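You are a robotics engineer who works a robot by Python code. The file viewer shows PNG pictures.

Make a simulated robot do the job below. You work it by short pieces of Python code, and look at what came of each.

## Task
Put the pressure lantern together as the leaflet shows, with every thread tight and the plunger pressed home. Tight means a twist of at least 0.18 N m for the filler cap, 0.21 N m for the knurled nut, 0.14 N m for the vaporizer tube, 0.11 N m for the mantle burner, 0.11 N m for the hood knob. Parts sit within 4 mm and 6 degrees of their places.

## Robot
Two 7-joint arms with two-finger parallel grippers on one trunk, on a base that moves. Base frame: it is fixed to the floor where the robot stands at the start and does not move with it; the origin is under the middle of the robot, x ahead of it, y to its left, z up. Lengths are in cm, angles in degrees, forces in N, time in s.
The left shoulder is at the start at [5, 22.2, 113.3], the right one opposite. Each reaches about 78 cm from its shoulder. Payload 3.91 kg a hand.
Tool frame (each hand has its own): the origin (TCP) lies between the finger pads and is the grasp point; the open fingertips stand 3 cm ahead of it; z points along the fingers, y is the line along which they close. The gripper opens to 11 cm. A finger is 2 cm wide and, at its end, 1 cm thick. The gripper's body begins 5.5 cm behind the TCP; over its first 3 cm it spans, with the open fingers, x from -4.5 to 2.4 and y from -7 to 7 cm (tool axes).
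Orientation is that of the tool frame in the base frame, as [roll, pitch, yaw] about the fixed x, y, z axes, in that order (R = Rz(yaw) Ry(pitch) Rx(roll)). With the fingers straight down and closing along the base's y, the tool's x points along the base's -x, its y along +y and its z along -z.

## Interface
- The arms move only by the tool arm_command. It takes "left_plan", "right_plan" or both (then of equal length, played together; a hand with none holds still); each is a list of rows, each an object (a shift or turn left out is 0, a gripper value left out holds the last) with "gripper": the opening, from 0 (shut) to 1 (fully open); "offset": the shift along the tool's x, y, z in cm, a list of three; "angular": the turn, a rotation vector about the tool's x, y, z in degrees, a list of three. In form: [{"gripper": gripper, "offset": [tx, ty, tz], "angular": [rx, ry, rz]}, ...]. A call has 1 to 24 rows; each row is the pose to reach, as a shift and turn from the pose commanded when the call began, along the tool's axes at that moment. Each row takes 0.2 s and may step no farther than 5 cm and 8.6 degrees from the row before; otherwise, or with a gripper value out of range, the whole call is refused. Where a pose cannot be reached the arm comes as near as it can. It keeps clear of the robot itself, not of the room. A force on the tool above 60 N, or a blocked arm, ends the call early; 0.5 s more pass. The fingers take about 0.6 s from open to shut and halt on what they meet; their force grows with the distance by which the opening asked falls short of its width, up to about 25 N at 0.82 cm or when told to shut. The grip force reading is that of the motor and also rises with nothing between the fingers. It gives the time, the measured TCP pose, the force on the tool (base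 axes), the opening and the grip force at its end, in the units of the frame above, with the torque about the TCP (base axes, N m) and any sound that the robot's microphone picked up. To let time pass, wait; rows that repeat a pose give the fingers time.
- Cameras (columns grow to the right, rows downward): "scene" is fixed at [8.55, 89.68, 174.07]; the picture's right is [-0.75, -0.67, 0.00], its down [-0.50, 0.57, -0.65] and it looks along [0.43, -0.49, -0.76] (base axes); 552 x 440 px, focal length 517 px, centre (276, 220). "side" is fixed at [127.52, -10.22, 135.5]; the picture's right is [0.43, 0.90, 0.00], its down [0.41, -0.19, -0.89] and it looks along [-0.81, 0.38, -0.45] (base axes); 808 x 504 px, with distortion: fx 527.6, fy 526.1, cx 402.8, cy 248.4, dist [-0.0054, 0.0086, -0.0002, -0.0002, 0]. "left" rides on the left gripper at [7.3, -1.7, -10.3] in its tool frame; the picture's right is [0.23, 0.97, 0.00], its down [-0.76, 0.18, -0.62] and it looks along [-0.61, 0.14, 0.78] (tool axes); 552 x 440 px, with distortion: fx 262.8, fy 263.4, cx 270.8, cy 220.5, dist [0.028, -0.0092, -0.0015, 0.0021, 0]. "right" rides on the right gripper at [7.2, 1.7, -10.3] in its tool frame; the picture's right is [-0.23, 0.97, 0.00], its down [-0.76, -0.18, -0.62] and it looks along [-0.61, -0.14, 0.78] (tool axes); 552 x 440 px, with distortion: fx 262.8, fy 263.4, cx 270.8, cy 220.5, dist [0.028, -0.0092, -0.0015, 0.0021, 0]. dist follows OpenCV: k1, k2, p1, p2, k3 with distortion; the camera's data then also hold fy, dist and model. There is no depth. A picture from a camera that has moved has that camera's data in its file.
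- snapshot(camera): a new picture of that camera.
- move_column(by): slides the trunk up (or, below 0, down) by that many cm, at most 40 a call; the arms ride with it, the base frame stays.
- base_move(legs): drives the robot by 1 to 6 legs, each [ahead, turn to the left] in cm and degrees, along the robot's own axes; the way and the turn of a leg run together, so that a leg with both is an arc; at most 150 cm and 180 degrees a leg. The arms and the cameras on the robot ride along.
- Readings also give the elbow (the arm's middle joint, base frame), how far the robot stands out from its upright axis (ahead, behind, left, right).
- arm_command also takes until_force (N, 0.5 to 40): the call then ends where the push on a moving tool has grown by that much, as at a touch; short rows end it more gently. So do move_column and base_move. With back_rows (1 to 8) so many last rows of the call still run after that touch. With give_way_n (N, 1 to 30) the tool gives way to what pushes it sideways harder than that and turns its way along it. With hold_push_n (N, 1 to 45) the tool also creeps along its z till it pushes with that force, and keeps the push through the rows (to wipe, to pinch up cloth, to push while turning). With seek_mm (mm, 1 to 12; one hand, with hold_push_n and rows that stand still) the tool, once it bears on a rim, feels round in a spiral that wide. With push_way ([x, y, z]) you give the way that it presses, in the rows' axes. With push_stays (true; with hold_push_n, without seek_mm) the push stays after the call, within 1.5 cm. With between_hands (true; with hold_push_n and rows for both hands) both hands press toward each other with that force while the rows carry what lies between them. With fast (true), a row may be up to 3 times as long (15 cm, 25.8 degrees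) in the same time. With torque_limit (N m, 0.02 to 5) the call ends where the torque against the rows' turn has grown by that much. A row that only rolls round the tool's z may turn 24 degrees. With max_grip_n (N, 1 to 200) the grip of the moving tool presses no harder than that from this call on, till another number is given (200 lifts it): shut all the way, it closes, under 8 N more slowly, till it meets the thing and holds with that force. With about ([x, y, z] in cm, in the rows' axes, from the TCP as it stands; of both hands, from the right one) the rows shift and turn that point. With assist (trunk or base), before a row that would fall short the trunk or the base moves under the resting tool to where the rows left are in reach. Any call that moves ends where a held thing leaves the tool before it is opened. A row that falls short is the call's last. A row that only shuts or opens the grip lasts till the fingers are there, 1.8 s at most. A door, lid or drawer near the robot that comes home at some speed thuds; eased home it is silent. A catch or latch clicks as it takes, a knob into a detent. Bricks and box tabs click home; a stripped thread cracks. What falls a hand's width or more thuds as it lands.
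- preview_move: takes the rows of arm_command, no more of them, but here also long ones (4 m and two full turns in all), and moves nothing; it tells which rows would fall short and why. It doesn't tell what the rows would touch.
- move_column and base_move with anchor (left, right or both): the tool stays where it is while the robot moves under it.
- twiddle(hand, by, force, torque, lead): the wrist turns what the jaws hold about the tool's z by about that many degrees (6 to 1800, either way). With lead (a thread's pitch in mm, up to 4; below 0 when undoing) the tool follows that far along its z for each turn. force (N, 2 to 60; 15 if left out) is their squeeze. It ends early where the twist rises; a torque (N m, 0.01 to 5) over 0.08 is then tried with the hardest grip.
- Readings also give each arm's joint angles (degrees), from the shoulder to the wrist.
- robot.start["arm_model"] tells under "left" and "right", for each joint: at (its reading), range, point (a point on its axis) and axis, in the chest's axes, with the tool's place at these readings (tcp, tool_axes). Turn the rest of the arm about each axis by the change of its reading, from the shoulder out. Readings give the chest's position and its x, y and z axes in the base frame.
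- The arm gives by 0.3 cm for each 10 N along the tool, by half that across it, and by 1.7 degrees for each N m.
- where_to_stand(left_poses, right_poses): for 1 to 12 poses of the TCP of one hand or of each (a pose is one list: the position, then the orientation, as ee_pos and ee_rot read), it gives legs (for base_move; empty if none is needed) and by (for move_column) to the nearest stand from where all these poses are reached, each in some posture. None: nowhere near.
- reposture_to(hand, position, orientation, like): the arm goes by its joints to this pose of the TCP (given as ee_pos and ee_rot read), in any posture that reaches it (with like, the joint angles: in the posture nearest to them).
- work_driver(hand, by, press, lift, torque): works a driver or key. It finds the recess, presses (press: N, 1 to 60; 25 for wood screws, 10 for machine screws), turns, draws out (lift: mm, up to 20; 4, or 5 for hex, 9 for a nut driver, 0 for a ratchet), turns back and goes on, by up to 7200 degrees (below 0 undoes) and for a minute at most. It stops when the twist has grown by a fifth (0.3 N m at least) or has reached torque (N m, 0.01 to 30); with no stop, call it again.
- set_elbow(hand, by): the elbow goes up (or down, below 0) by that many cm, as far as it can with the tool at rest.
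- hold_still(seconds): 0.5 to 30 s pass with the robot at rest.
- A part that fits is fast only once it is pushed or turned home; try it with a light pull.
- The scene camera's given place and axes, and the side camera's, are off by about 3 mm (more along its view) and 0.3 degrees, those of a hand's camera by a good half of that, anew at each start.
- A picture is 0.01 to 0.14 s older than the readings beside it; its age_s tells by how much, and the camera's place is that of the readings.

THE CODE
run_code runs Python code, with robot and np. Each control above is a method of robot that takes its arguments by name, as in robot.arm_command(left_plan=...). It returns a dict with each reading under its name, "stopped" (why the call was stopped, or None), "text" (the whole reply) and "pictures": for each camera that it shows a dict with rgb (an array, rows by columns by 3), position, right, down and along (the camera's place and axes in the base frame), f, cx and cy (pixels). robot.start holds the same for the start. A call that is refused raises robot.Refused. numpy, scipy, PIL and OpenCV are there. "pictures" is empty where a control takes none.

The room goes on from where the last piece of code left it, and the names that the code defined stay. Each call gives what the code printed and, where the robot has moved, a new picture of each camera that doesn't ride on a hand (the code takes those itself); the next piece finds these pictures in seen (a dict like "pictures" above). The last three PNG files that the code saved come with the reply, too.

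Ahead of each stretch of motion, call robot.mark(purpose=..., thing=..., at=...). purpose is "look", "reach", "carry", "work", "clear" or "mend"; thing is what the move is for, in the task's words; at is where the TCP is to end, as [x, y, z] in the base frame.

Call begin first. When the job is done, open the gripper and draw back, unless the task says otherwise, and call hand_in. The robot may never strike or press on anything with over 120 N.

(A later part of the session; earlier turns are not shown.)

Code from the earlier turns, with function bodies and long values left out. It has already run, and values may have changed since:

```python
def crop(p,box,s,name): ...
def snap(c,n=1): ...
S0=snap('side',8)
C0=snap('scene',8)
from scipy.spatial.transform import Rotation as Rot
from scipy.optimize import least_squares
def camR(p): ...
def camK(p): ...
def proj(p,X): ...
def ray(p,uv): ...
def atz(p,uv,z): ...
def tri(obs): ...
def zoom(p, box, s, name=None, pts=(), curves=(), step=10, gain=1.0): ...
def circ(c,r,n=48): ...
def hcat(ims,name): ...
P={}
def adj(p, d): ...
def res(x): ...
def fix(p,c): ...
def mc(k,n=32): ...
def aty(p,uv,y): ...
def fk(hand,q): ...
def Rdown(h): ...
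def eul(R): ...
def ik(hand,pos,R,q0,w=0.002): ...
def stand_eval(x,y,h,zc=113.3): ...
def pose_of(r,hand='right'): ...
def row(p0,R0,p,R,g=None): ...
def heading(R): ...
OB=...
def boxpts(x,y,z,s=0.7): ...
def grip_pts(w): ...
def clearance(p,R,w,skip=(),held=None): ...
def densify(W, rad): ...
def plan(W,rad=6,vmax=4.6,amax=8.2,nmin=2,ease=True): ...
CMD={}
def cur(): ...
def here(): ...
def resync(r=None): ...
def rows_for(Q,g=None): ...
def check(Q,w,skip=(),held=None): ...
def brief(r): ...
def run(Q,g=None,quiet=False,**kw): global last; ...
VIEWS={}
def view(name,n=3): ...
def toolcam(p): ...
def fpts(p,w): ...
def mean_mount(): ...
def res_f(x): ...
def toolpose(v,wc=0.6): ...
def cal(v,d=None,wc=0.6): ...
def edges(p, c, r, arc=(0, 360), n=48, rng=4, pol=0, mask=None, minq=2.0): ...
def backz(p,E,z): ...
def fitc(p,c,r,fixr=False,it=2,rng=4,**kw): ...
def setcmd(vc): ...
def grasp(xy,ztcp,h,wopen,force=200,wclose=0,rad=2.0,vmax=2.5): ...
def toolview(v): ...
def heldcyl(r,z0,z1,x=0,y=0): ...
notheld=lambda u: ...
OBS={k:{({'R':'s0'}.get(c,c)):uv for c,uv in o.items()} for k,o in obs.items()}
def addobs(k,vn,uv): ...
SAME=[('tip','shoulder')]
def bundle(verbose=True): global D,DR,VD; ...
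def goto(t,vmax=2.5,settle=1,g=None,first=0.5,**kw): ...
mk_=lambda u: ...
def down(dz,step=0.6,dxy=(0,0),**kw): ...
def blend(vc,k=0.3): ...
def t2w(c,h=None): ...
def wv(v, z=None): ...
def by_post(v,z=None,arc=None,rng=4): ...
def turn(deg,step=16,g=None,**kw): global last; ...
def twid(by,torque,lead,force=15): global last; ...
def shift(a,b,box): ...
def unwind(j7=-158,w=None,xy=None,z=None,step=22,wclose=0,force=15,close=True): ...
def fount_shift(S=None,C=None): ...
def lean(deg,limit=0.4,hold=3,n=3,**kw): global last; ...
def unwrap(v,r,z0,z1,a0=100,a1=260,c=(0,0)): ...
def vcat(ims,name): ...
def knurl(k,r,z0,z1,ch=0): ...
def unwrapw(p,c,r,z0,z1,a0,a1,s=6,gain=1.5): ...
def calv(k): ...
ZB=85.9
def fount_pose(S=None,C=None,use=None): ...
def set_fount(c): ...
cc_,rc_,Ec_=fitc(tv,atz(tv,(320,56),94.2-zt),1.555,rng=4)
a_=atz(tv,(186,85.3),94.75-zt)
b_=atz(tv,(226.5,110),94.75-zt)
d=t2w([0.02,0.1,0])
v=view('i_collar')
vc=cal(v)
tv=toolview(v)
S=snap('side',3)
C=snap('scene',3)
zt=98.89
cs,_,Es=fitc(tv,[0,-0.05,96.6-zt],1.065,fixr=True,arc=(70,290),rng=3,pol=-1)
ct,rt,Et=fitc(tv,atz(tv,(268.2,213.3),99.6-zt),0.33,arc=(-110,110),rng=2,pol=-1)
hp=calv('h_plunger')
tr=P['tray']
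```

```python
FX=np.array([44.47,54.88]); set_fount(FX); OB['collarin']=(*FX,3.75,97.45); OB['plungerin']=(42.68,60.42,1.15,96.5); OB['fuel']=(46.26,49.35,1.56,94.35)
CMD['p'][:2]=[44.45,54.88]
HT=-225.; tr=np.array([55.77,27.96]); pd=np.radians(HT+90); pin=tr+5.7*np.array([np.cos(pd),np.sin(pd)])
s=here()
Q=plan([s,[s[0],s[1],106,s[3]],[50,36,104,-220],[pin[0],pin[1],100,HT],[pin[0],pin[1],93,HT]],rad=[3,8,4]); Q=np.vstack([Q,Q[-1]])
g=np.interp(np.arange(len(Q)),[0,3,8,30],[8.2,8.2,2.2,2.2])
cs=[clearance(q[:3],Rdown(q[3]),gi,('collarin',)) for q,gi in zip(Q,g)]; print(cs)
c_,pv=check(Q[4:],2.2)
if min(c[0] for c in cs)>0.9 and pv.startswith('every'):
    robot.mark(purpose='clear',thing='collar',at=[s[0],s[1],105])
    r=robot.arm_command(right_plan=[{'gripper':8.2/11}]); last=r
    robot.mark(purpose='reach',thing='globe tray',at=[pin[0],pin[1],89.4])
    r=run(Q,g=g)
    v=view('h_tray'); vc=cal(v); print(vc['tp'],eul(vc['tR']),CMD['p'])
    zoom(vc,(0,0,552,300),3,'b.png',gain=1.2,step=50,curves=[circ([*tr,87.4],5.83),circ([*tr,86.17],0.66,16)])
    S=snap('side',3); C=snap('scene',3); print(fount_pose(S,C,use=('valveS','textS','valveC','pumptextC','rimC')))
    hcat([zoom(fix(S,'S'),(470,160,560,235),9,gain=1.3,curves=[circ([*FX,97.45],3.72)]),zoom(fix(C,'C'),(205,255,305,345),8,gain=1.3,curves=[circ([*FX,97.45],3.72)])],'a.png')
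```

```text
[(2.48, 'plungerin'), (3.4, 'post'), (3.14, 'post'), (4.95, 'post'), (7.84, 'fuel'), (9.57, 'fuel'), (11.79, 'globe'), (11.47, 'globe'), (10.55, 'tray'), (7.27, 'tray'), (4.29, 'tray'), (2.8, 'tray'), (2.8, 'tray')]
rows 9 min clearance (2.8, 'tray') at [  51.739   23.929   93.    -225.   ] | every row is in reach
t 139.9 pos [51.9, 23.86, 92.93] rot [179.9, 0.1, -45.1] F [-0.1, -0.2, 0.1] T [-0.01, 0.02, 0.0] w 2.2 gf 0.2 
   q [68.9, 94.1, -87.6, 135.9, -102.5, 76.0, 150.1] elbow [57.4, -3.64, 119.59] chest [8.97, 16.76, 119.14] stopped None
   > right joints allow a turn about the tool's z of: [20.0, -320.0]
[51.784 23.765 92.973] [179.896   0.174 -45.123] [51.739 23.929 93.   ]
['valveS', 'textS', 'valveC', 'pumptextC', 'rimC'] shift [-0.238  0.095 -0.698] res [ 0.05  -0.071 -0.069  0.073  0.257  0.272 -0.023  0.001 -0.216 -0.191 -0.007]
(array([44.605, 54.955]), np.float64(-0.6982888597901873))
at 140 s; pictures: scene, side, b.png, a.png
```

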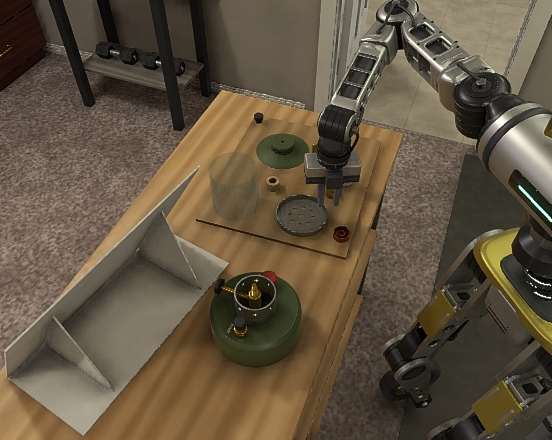

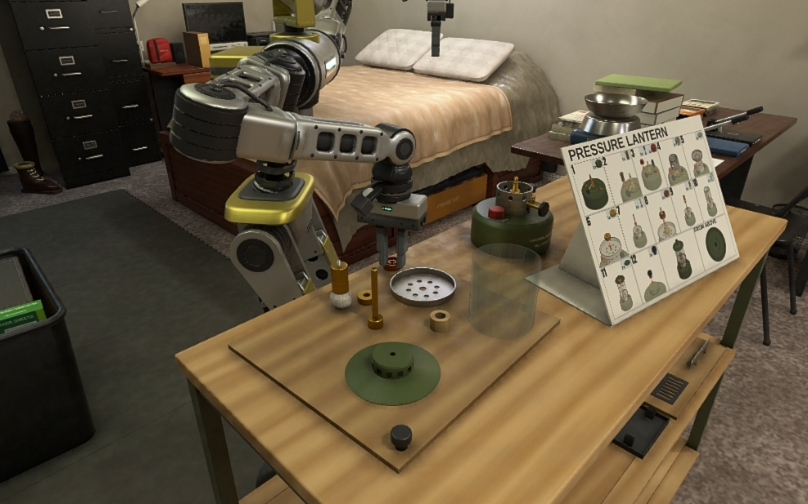

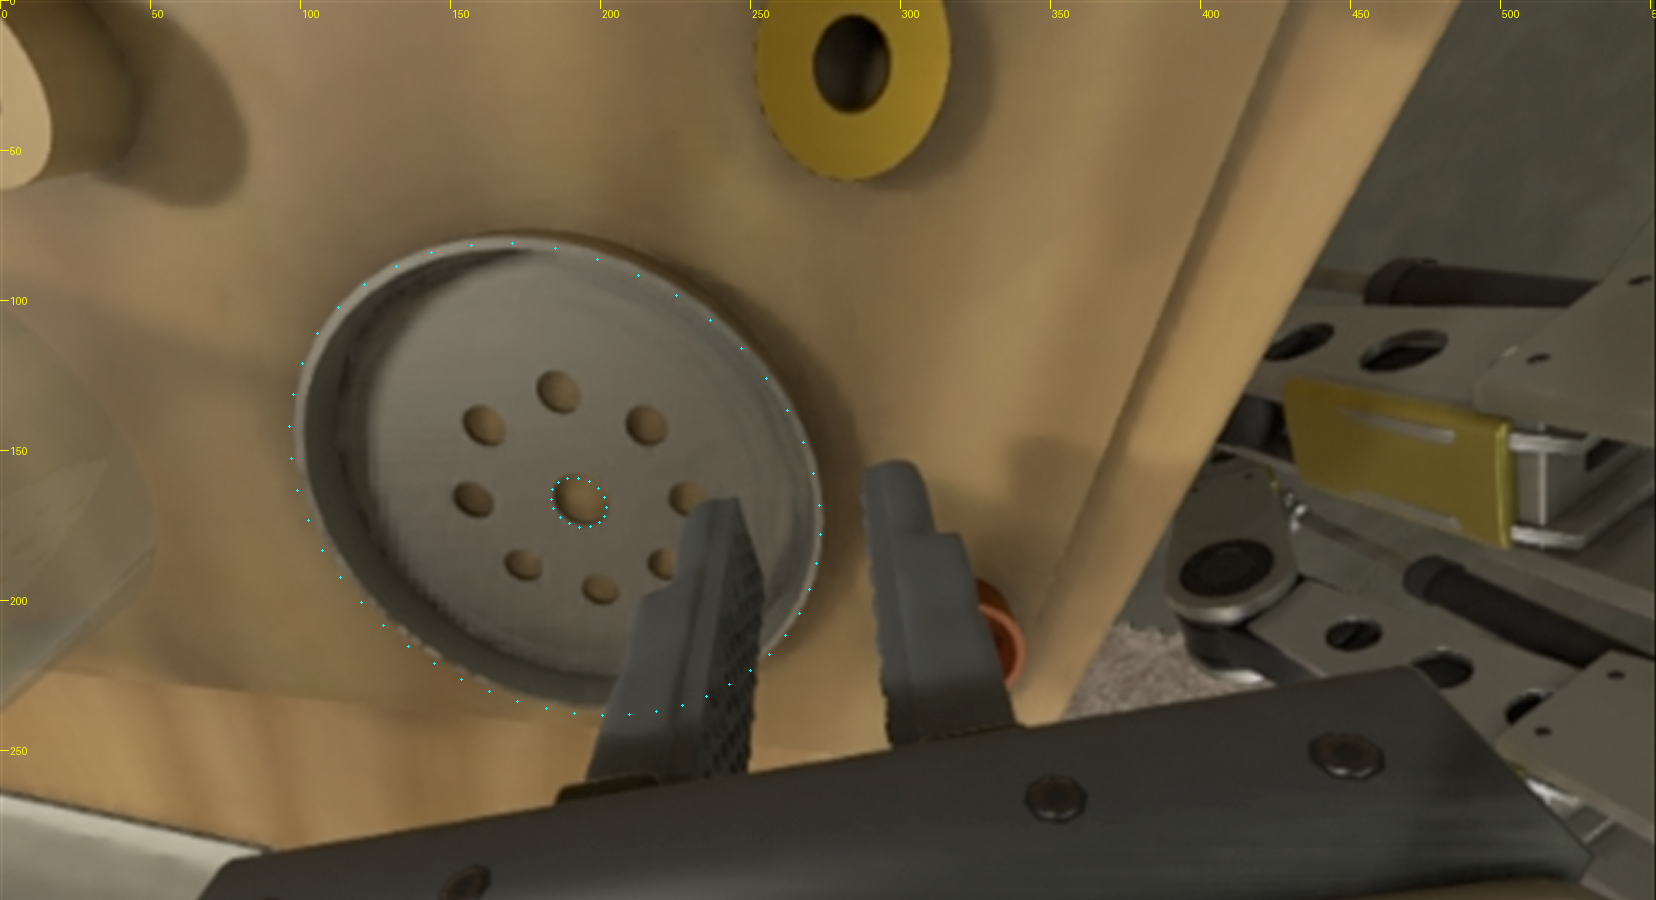

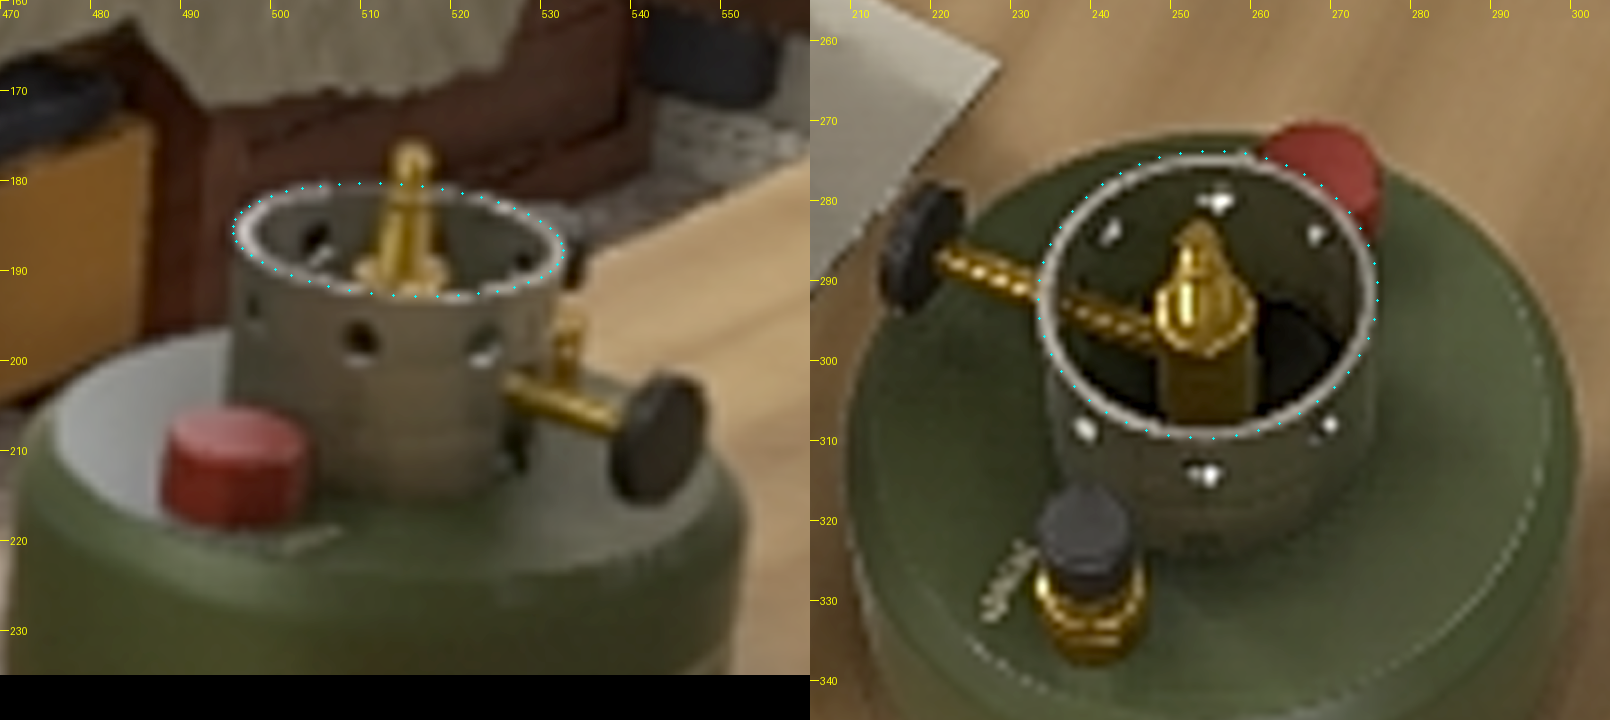

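```python
vc=cal(v); ch,rh,Eh=fitc(vc,atz(vc,(193.5,166.5),86.17),0.66,rng=2)
cn_,rn_,En_=fitc(vc,atz(vc,(284,21.5),87.03),0.63,rng=3,pol=1)
angs=[]
for uv in [(186.3,130.5),(215.5,141.5),(161.5,141.7),(157.7,166.3),(174.7,188.2),(200,196.3)]:
    X=atz(vc,uv,86.17)-ch; angs.append(np.degrees(np.arctan2(X[1],X[0]))%45); print(np.hypot(*X[:2]),angs[-1])
addobs('tray','h_tray',proj(vc,ch)); addobs('nut','h_tray',proj(vc,cn_))
hc=cal(VIEWS['h_collar']); cb_,rb_,_=fitc(hc,P['burner'],1.35,rng=4,pol=-1,arc=(100,290)); addobs('burner','h_collar',proj(hc,cb_))
hcap=cal(VIEWS['h_cap']); c_,_,_=fitc(hcap,P['hood'],0.335,rng=3,pol=1); addobs('hood','h_cap',proj(hcap,c_)); c_,_,_=fitc(hcap,P['cap']-[0,0,.08],1.555,rng=3,arc=(-136,64)); addobs('cap','h_cap',proj(hcap,c_+[0,0,.08]))
# the moved fount as new landmarks
ic=cal(VIEWS['i_collar']); tvi=toolview(VIEWS['i_collar'])
P['tip2']=np.array([*FX,99.6]); P['sh2']=np.array([*FX,96.6]); SAME.append(('tip2','sh2'))
addobs('tip2','i_collar',proj(tvi,ct)); addobs('sh2','i_collar',proj(tvi,cs)); addobs('tip2','h_collar2',(271.0,170.2))
dS,_=shift(S0,VS:=snap('side',4),(512,173,521,181)); dC,_=shift(C0,VC:=snap('scene',4),(247,280,260,299)); print(dS,dC)
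addobs('tip2','S',np.array(OBS['tip']['S'])+dS); addobs('sh2','C',np.array(OBS['shoulder']['C'])+dC)
bundle()
```

```text
centre [55.766 27.858 86.17 ] r 0.677 n 48 med 0.008
centre [54.817 17.531 87.03 ] r 0.644 n 48 med 0.004
2.6141652469790606 31.557597305225272
2.621192957293287 32.30673442549998
2.600947517533631 31.39451502518775
2.587781578338323 31.23133320367894
2.55174073621286 32.099861869957735
2.555807062049386 32.1463931896928
centre [54.896 12.87  93.943] r 1.311 n 48 med 0.017
centre [73.781 13.886 89.06 ] r 0.348 n 48 med 0.009
centre [76.912 26.927 87.453] r 1.559 n 48 med 0.009
Traceback (most recent call last):
  File "code62", line 13, in <module>
    addobs('tip2','i_collar',proj(tvi,ct)); addobs('sh2','i_collar',proj(tvi,cs)); addobs('tip2','h_collar2',(271.0,170.2))
                                                                    ~~~~^^^^^^^^
  File "code3", line 12, in proj
    X=np.asarray(X,float); sh=X.shape; X=X.reshape(-1,3)
ValueError: could not convert string to float: 'plungerin'
at 140 s; pictures: none, as the robot has not moved
```

```python
csh,_,_=fitc(tvi,[-0.07,-0.08,-2.29],1.065,fixr=True,arc=(70,290),rng=3,pol=-1)
addobs('sh2','i_collar',proj(tvi,csh)); addobs('tip2','h_collar2',(271.0,170.2))
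VS=snap('side',4); VC=snap('scene',4)
dS,_=shift(S0,VS,(512,173,521,181)); dC,_=shift(C0,VC,(247,280,260,299)); print(dS,dC)
addobs('tip2','S',np.array(OBS['tip']['S'])+dS); addobs('sh2','C',np.array(OBS['shoulder']['C'])+dC)
bundle()
```

```text
centre [-0.071 -0.081 -2.29 ] r 1.065 n 48 med 0.011
[-0.4  -0.53] [0.72 1.02]
cost 25.2 n 105 DR [ 0.151  0.1   -0.182  0.156  0.1   -0.097] [0.022 0.026 0.048 0.084 0.068 0.062]
tip [44.827 54.816 99.599] [0.04  0.039 0.085] {'S': [-0.0, -0.2], 'C': [-0.1, 0.5], 'h_fuel': [0.1, 0.2]}
shoulder [44.831 54.821 96.596] [0.04  0.039 0.082] {'S': [0.1, -0.0], 'C': [-0.1, -0.2], 'h_fuel': [-0.2, -0.0], 's1': [0.1, -0.2]}
fuel [46.637 49.35  93.479] [0.044 0.042 0.082] {'S': [-0.0, 0.3], 'C': [0.1, -0.2], 'L': [0.1, 0.5], 'h_fuel': [-0.1, -0.2]}
pump [42.97  60.329 93.504] [0.045 0.043 0.084] {'S': [-0.0, -0.1], 'C': [-0.0, -0.1], 'L': [-0.3, -0.1], 's1': [0.2, 0.3], 'h_pump': [-0.1, -0.0]}
strainer [62.086 -1.676 89.363] [0.043 0.047 0.076] {'S': [-0.1, 0.0], 'C': [-0.0, -0.0], 's0': [0.0, 0.1], 'L': [0.1, 0.1], 'h_strainer': [-0.0, -0.1]}
collar [57.907  5.278 90.79 ] [0.03  0.036 0.068] {'S': [-0.0, -0.3], 's0': [-0.4, 0.6], 'C': [0.1, 0.4], 'h_strainer': [0.0, 0.1], 'h_plunger': [-0.0, -0.4], 'h_collar': [0.1, -0.1]}
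burner [54.878 12.901 93.915] [0.031 0.034 0.062] {'S': [-0.0, -0.0], 's0': [-0.1, -0.0], 'C': [0.3, -0.2], 'h_plunger': [0.2, 0.0], 'h_collar': [-0.1, -0.0]}
nut [54.796 17.551 87.014] [0.031 0.032 0.071] {'S': [0.2, 0.1], 'C': [-0.1, -0.1], 's0': [-0.1, 0.1], 'h_plunger': [-0.1, 0.1], 'h_tray': [0.1, 0.0]}
vap [62.214 16.093 96.177] [0.035 0.047 0.065] {'S': [0.1, 0.1], 'C': [-0.0, 0.0], 'h_plunger': [-0.1, 0.1]}
cup [45.654 26.511 87.059] [0.04 0.04 0.07] {'S': [0.1, 0.1], 'C': [-0.2, 0.0], 's0': [0.2, -0.1], 'L': [-0.1, -0.2], 'h_fuel': [-0.1, 0.2], 's1': [-0.1, -0.1]}
tray [55.76  27.906 86.146] [0.036 0.038 0.066] {'S': [0.1, 0.0], 'C': [0.1, -0.1], 'L': [0.0, -0.3], 's1': [-0.1, -0.1], 'h_tray': [-0.1, 0.1]}
hood [73.748 13.885 89.048] [0.042 0.048 0.068] {'S': [0.1, 0.1], 'C': [0.1, -0.1], 'h_plunger': [0.1, 0.1], 'h_cap': [-0.1, -0.1]}
plunger [66.976 25.201 94.456] [0.039 0.039 0.069] {'S': [-0.0, 0.0], 'C': [0.1, -0.1], 'h_plunger': [0.1, -0.1]}
cap [76.898 26.913 87.521] [0.044 0.039 0.073] {'S': [-0.0, -0.1], 'C': [-0.3, 0.2], 'h_plunger': [-0.1, 0.0], 'h_cap': [0.0, 0.1]}
knob [86.342  9.274 88.06 ] [0.077 0.064 0.098] {'S': [-0.0, -0.0], 'C': [-0.1, 0.0]}
tip2 [44.531 54.879 99.584] [0.043 0.041 0.073] {'i_collar': [-0.1, -0.1], 'h_collar2': [-0.1, 0.1], 'S': [-0.2, -0.0]}
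sh2 [44.533 54.882 96.604] [0.041 0.04  0.083] {'i_collar': [-0.0, -0.0], 'C': [0.2, -0.0]}
{'h_cap': array([-0.017, -0.004, -0.003,  0.002,  0.002, -0.012]), 'h_collar': array([ 0.001,  0.034,  0.006,  0.007, -0.002,  0.005]), 'h_collar2': array([-0.004,  0.032,  0.012,  0.004,  0.001, -0.   ]), 'h_fuel': array([-0.024, -0.064,  0.01 , -0.027,  0.017, -0.002]), 'h_plunger': array([ 0.013,  0.012, -0.041,  0.024, -0.02 , -0.008]), 'h_pump': array([-0.014, -0.001, -0.003, -0.   ,  0.007, -0.   ]), 'h_strainer': array([ 0.012, -0.008, -0.008, -0.001, -0.001, -0.004]), 'h_tray': array([-0.014,  0.015,  0.014,  0.005,  0.   , -0.008]), 'i_collar': array([ 0.046,  0.015, -0.016,  0.   ,  0.   ,  0.   ]), 's0': array([ 0.023, -0.029,  0.034, -0.019, -0.046, -0.021]), 's1': array([-0.026, -0.004,  0.002, -0.011,  0.024, -0.015])}
at 140 s; pictures: none, as the robot has not moved
```

```python
FX=np.array([44.53,54.88]); set_fount(FX); OB['collarin']=(*FX,3.75,97.45)
vc=cal(VIEWS['h_tray']); tp_=vc['tp']+VD['h_tray'][:3]; CMD['p']+=0.5*(tp_-CMD['p'])
tr=P['tray'][:2]; pin=tr+5.66*np.array([np.cos(pd),np.sin(pd)])
r=grasp(pin,89.38,HT,2.2,force=200,vmax=1.5)
v=view('g_tray'); vc=cal(v); blend(vc,0.3); tv=toolview(v)
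ch,rh,Eh=fitc(tv,[0,-5.66,86.15-89.38],0.67,rng=4)
robot.mark(purpose='carry',thing='globe tray',at=[FX[0]-1.35,FX[1]-5.5,101])
s=here(); r=run([s+[0,0,dz,0] for dz in (0.4,1.2,2.4,3.4,3.8)])
v=view('l_tray'); tv=toolview(v); S=snap('side',3)
ch2,rh2,Eh2=fitc(tv,ch,0.67,rng=5)
up=cal(v)['tp'][2]-vc['tp'][2]
zoom(tv,(50,60,330,280),5,'a.png',curves=[circ([*ch[:2],ch[2]+1.25],5.83),circ(ch,0.67,16)])
zoom(fix(S,'S'),(370,220,480,310),10,'b.png',gain=1.3,curves=[circ([*tr,87.4+up],5.83),circ([*tr,85.9+up],5.83)])
```

```text
t 141.7 pos [51.69, 23.89, 89.41] rot [-179.6, 0.0, -45.1] F [-0.8, -0.9, 0.6] T [0.17, -0.15, 0.06] w 0.34 gf 25.3 
   q [64.4, 91.5, -91.2, 133.3, -108.8, 70.2, 152.0] elbow [57.81, -2.5, 118.89] chest [8.96, 16.76, 119.14] stopped None
   > right joints allow a turn about the tool's z of: [20.0, -320.0]
centre [ 0.005 -5.584 -3.23 ] r 0.673 n 48 med 0.007
t 143.2 pos [51.92, 24.0, 93.03] rot [179.7, 0.1, -45.0] F [0.7, -0.3, -1.6] T [-0.06, 0.08, 0.02] w 0.27 gf 25.3 
   q [67.8, 93.7, -86.2, 135.4, -102.0, 76.3, 150.0] elbow [56.99, -3.4, 119.34] chest [8.98, 16.77, 119.14] stopped None
   > right joints allow a turn about the tool's z of: [20.0, -320.0]
centre [-0.305 -5.207 -3.23 ] r 0.638 n 46 med 0.012
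at 143 s; pictures: scene, side, a.png, b.png
```

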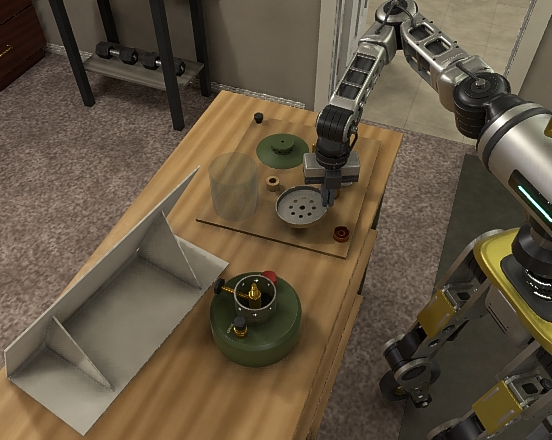

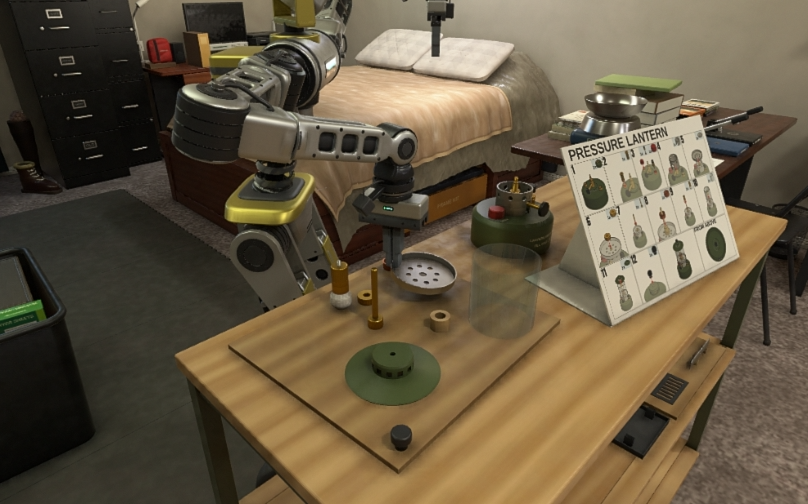

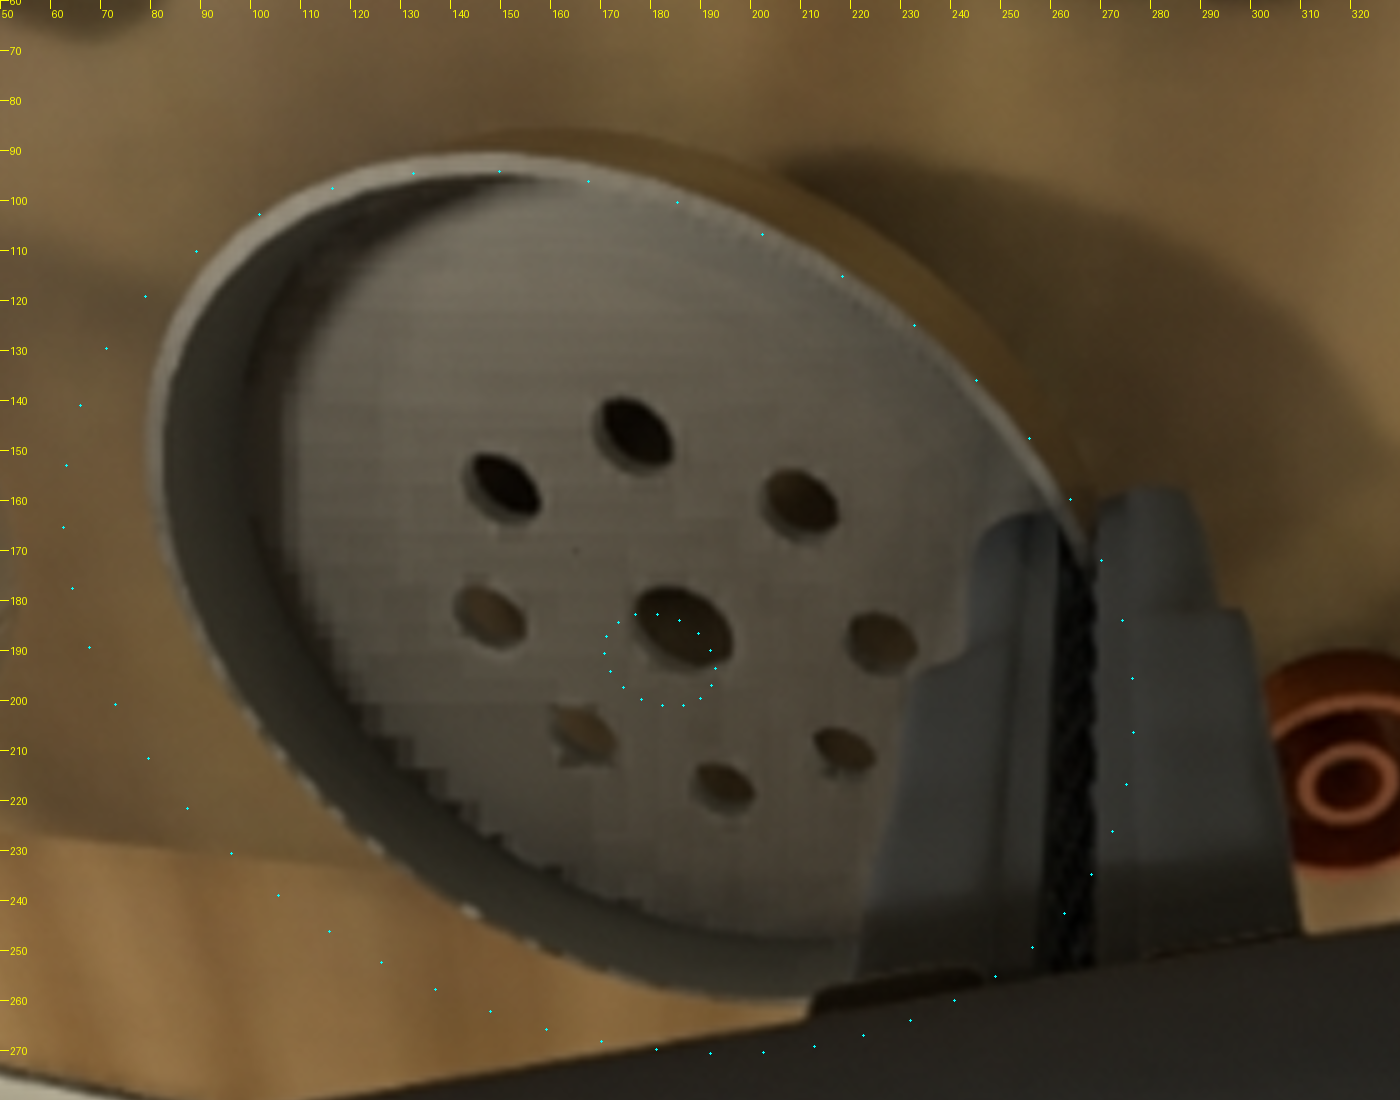

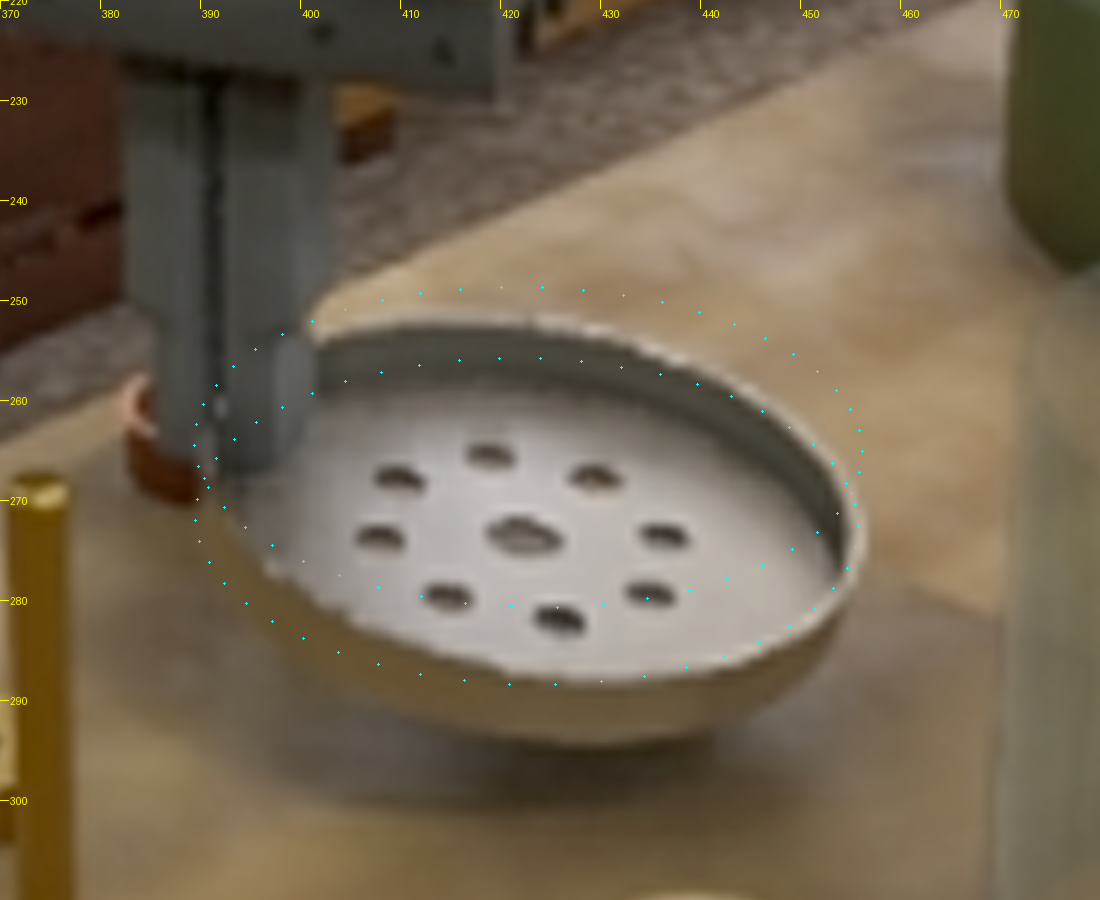

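```python
def reframe(p,c,R):
    # camera expressed in a body frame (origin c, axes R)
    q=dict(p); q['position']=R.T@(p['position']-c); q['right'],q['down'],q['along']=camR(p)@R; return q
def fit_body(p,c,R,feats,its=(5,2.5,1.5),pri=None):
    c=np.array(c,float)
    for rng in its:
        q=reframe(p,c,R); Es=[edges(q,fc,fr,rng=rng,**kw) for fc,fr,kw in feats]
        def res(x):
            qq=reframe(p,c+x[:3],Rot.from_rotvec(np.radians([x[3],x[4],0])).as_matrix()@R); out=[]
            for (fc,fr,kw),E in zip(feats,Es):
                if len(E): X=backz(qq,E,fc[2]); out.append(np.hypot(X[:,0]-fc[0],X[:,1]-fc[1])-fr)
            return np.concatenate(out)
        s=least_squares(res,np.zeros(5),loss='soft_l1',f_scale=0.02)
        c=c+s.x[:3]; R=Rot.from_rotvec(np.radians([s.x[3],s.x[4],0])).as_matrix()@R
    print('centre',c,'axis',R[:,2],'tilt',np.degrees(Rot.from_matrix(R).as_rotvec()),'med',np.median(np.abs(s.fun)),len(s.fun))
    return c,R,Es
def tray_feats(a0):
    f=[([0,0,0],0.675,dict(n=24)),([0,0,1.25],5.83,dict(arc=(180,400),n=80,pol=-1))]
    f+=[([2.59*np.cos(np.radians(a0+45*k)),2.59*np.sin(np.radians(a0+45*k)),0],0.48,dict(n=12)) for k in range(8)]
    return f
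a0=(31.8-HT)%45
tv0=toolview(VIEWS['g_tray']); fit_body(tv0,ch,np.eye(3),tray_feats(a0),its=(2.5,1.5))
ring=np.array([(176.7,147),(210,161),(226.2,188.5),(218.8,210.2),(194.6,217.6),(166.5,206.7),(148,183.3),(150.3,157.7)])
def r0(x):
    R=Rot.from_rotvec(np.radians(x[3:6])).as_matrix(); A=np.radians(a0+135-45*np.arange(8))
    Pn=np.vstack([[0,0,0],np.stack([2.59*np.cos(A),2.59*np.sin(A),0*A],1)])
    return (proj(tv,x[:3]+Pn@R.T)-np.vstack([[186.5,185.7],ring])).ravel()
s_=least_squares(r0,[0,-5.5,-3.9,7,0,0]); print(s_.x,np.abs(s_.fun).max())
ctr,Rtr,Es=fit_body(tv,s_.x[:3],Rot.from_rotvec(np.radians(s_.x[3:])).as_matrix(),tray_feats(a0),its=(4,2,1.5))
zoom(tv,(50,60,330,280),5,'a.png',pts=np.vstack([E for E in Es if len(E)]),curves=[ctr+circ([0,0,1.25],5.83)@Rtr.T])
vc=cal(VIEWS['l_tray']); W_=vc['tR']@Rdown(0).T
zoom(fix(S,'S'),(370,220,480,310),10,'b.png',gain=1.3,curves=[vc['tp']+(ctr+circ([0,0,z],r_)@Rtr.T)@W_.T for z,r_ in((1.25,5.83),(-.25,5.83),(0,.675))])
```

```text
centre [ 0.044 -5.628 -3.312] axis [-0.002 -0.006  1.   ] tilt [ 0.317 -0.124 -0.   ] med 0.014704411590932942 157
[-0.004 -5.468 -3.933  7.054 -0.094  0.324] 0.3494866300061972
centre [ 0.066 -5.539 -4.031] axis [-0.022 -0.135  0.991] tilt [ 7.755 -1.298  0.397] med 0.024313396897475414 156
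at 143 s; pictures: a.png, b.png
```

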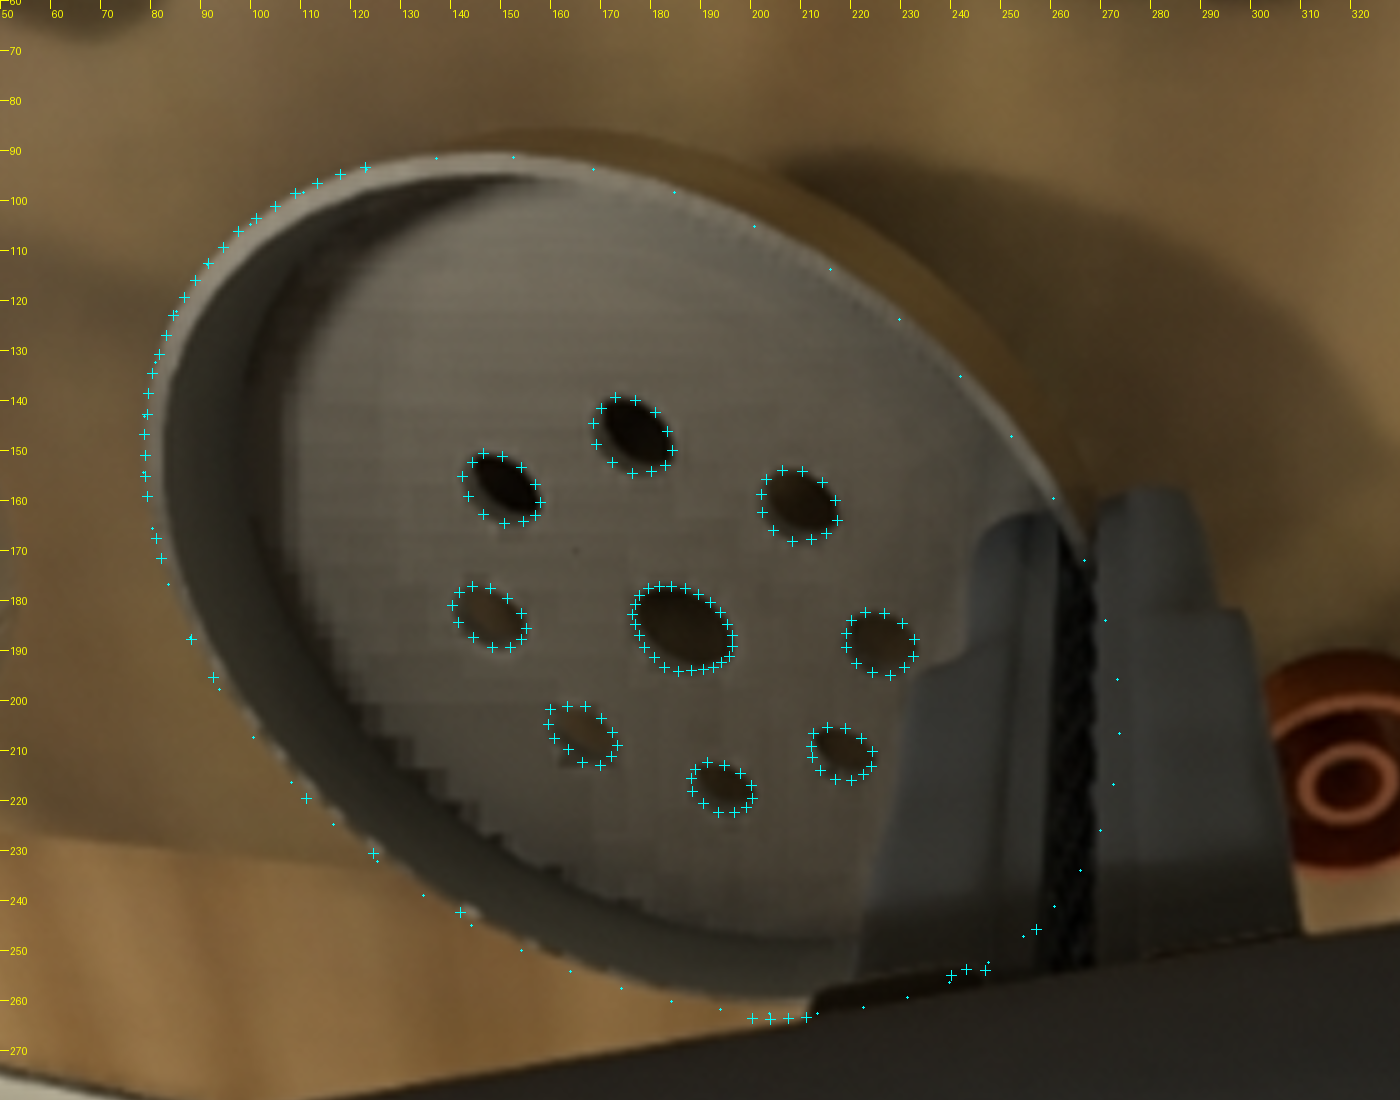

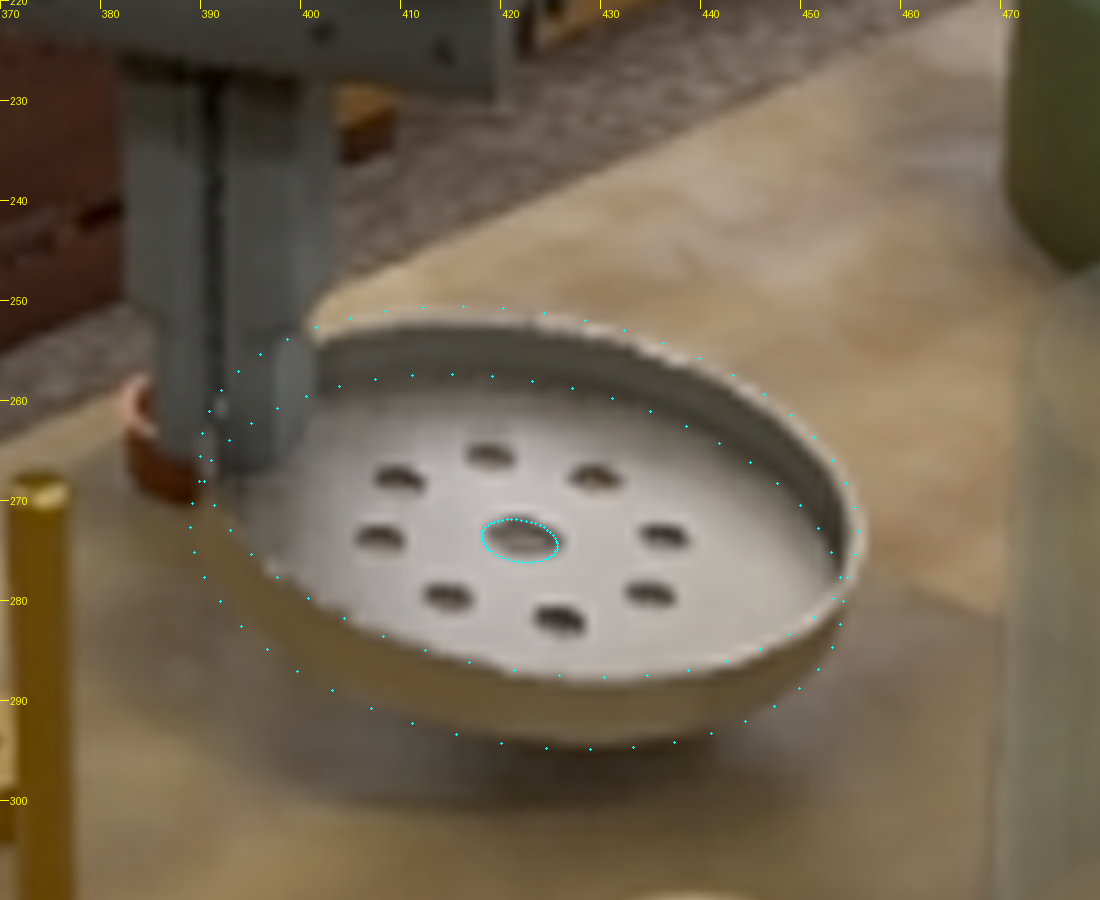

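```python
def Rz(h): return Rot.from_euler('z',h,degrees=True).as_matrix()
def body2tool(q,c,Rb,k=1.0):
    Rk=Rot.from_rotvec(k*Rot.from_matrix(Rb).as_rotvec()).as_matrix()
    W=Rz(q[3])@Rk.T
    return np.asarray(q[:3])-W@c, W@Rdown(0)
def runposes(PR,g=None,quiet=False,h=None,**kw):
    global last
    for i in range(0,len(PR),24):
        pr=PR[i:i+24]
        rows=[row(CMD['p'],CMD['R'],p,R,None if g is None else (g[i+j] if hasattr(g,'__len__') else g)/11.) for j,(p,R) in enumerate(pr)]
        r=robot.arm_command(right_plan=rows,**kw); last=r
        if h is not None: CMD['h']=h
        if r['stopped'] or 'hold_push_n' in kw or 'give_way_n' in kw: resync(r); break
        hh=heading(pr[-1][1]); CMD.update(p=np.array(pr[-1][0]),R=pr[-1][1],h=hh+360*np.round((CMD['h']-hh)/360))
    if not quiet: brief(r)
    return r
def checkposes(PR,w,skip=(),held=None):
    cs_=[clearance(p,R,w,skip,held) for p,R in PR]; i=int(np.argmin([c[0] for c in cs_]))
    pr=PR if len(PR)<=24 else [PR[j] for j in np.linspace(0,len(PR)-1,24).astype(int)]
    pv=robot.preview_move(right_plan=[row(CMD['p'],CMD['R'],p,R) for p,R in pr])['text']
    st=[(CMD['p'],CMD['R'])]+list(PR)
    print('rows',len(PR),'min clearance',cs_[i],'row',i,'max step',max(np.linalg.norm(a[0]-b[0]) for a,b in zip(st,st[1:])).round(2),max(np.degrees(Rot.from_matrix(a[1].T@b[1]).magnitude()) for a,b in zip(st,st[1:])).round(1),'|',pv)
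    return cs_[i][0],pv
ctr=np.array([0.02,-5.5,-3.97]); Rtr=Rot.from_rotvec(np.radians([7.3,-0.3,0])).as_matrix()
blend(cal(VIEWS['l_tray']),0.3); OB.pop('tray',None)
HTP=-194.0; b0=np.array([*(CMD['p']+Rz(HT)@ctr),HT])
Q=plan([b0,[b0[0],b0[1]+2,102,HT+6],[FX[0]+1,FX[1]-6,103.5,HTP],[FX[0],FX[1],103.5,HTP],[FX[0],FX[1],100.5,HTP]],rad=[6,3,2],vmax=3.6,amax=6); Q=np.vstack([Q,Q[-1]])
PR=[body2tool(q,ctr,Rtr,min(1,(i+1)/5)) for i,q in enumerate(Q)]
heldtray=(ctr+np.vstack([circ([0,0,z],r_,32) for z,r_ in((1.25,5.83),(-.27,5.7),(-.27,4),(-.27,2))])@Rtr.T)@Rdown(0)
c_,pv=checkposes(PR,0.3,held=heldtray)
if c_>0.9 and pv.startswith('every'):
    r=runposes(PR,h=HTP)
    v=view('h_tray2'); tv=toolview(v); vc=cal(v); S=snap('side',3); C=snap('scene',3)
    c2,R2,Es=fit_body(tv,ctr,Rtr,tray_feats(a0),its=(3,2,1.5))
    W_=vc['tR']@Rdown(0).T; print('hole world',vc['tp']+W_@c2,'axis',W_@R2[:,2])
    zoom(vc,(120,120,260,240),9,'a.png',gain=1.3,curves=[circ([*FX,99.6],0.3,16)])
    hcat([zoom(fix(S,'S'),(470,150,560,225),9,gain=1.3,pts=[[*FX,100.5],[*FX,99.6]]),zoom(fix(C,'C'),(215,240,295,320),10,gain=1.3,pts=[[*FX,100.5],[*FX,99.6]])],'b.png')
```

```text
rows 15 min clearance (1.09, 'post') row 13 max step 3.3 3.9 | every row is in reach
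t 146.4 pos [43.1, 49.16, 103.74] rot [-172.7, -0.2, -14.2] F [0.0, 0.9, -1.6] T [-0.06, 0.03, 0.0] w 0.28 gf 25.2 
   q [86.3, 41.1, -79.7, 107.0, -96.3, 94.0, 140.9] elbow [58.26, 22.66, 118.53] chest [9.06, 16.86, 119.5] stopped None
   > right joints allow a turn about the tool's z of: [30.0, -310.0]
centre [ 0.08  -5.559 -4.062] axis [-0.008 -0.129  0.992] tilt [ 7.415 -0.488  0.012] med 0.019718227185889114 165
hole world [ 44.356  54.941 100.331] axis [0.006 0.002 1.   ]
at 146 s; pictures: scene, side, a.png, b.png
```

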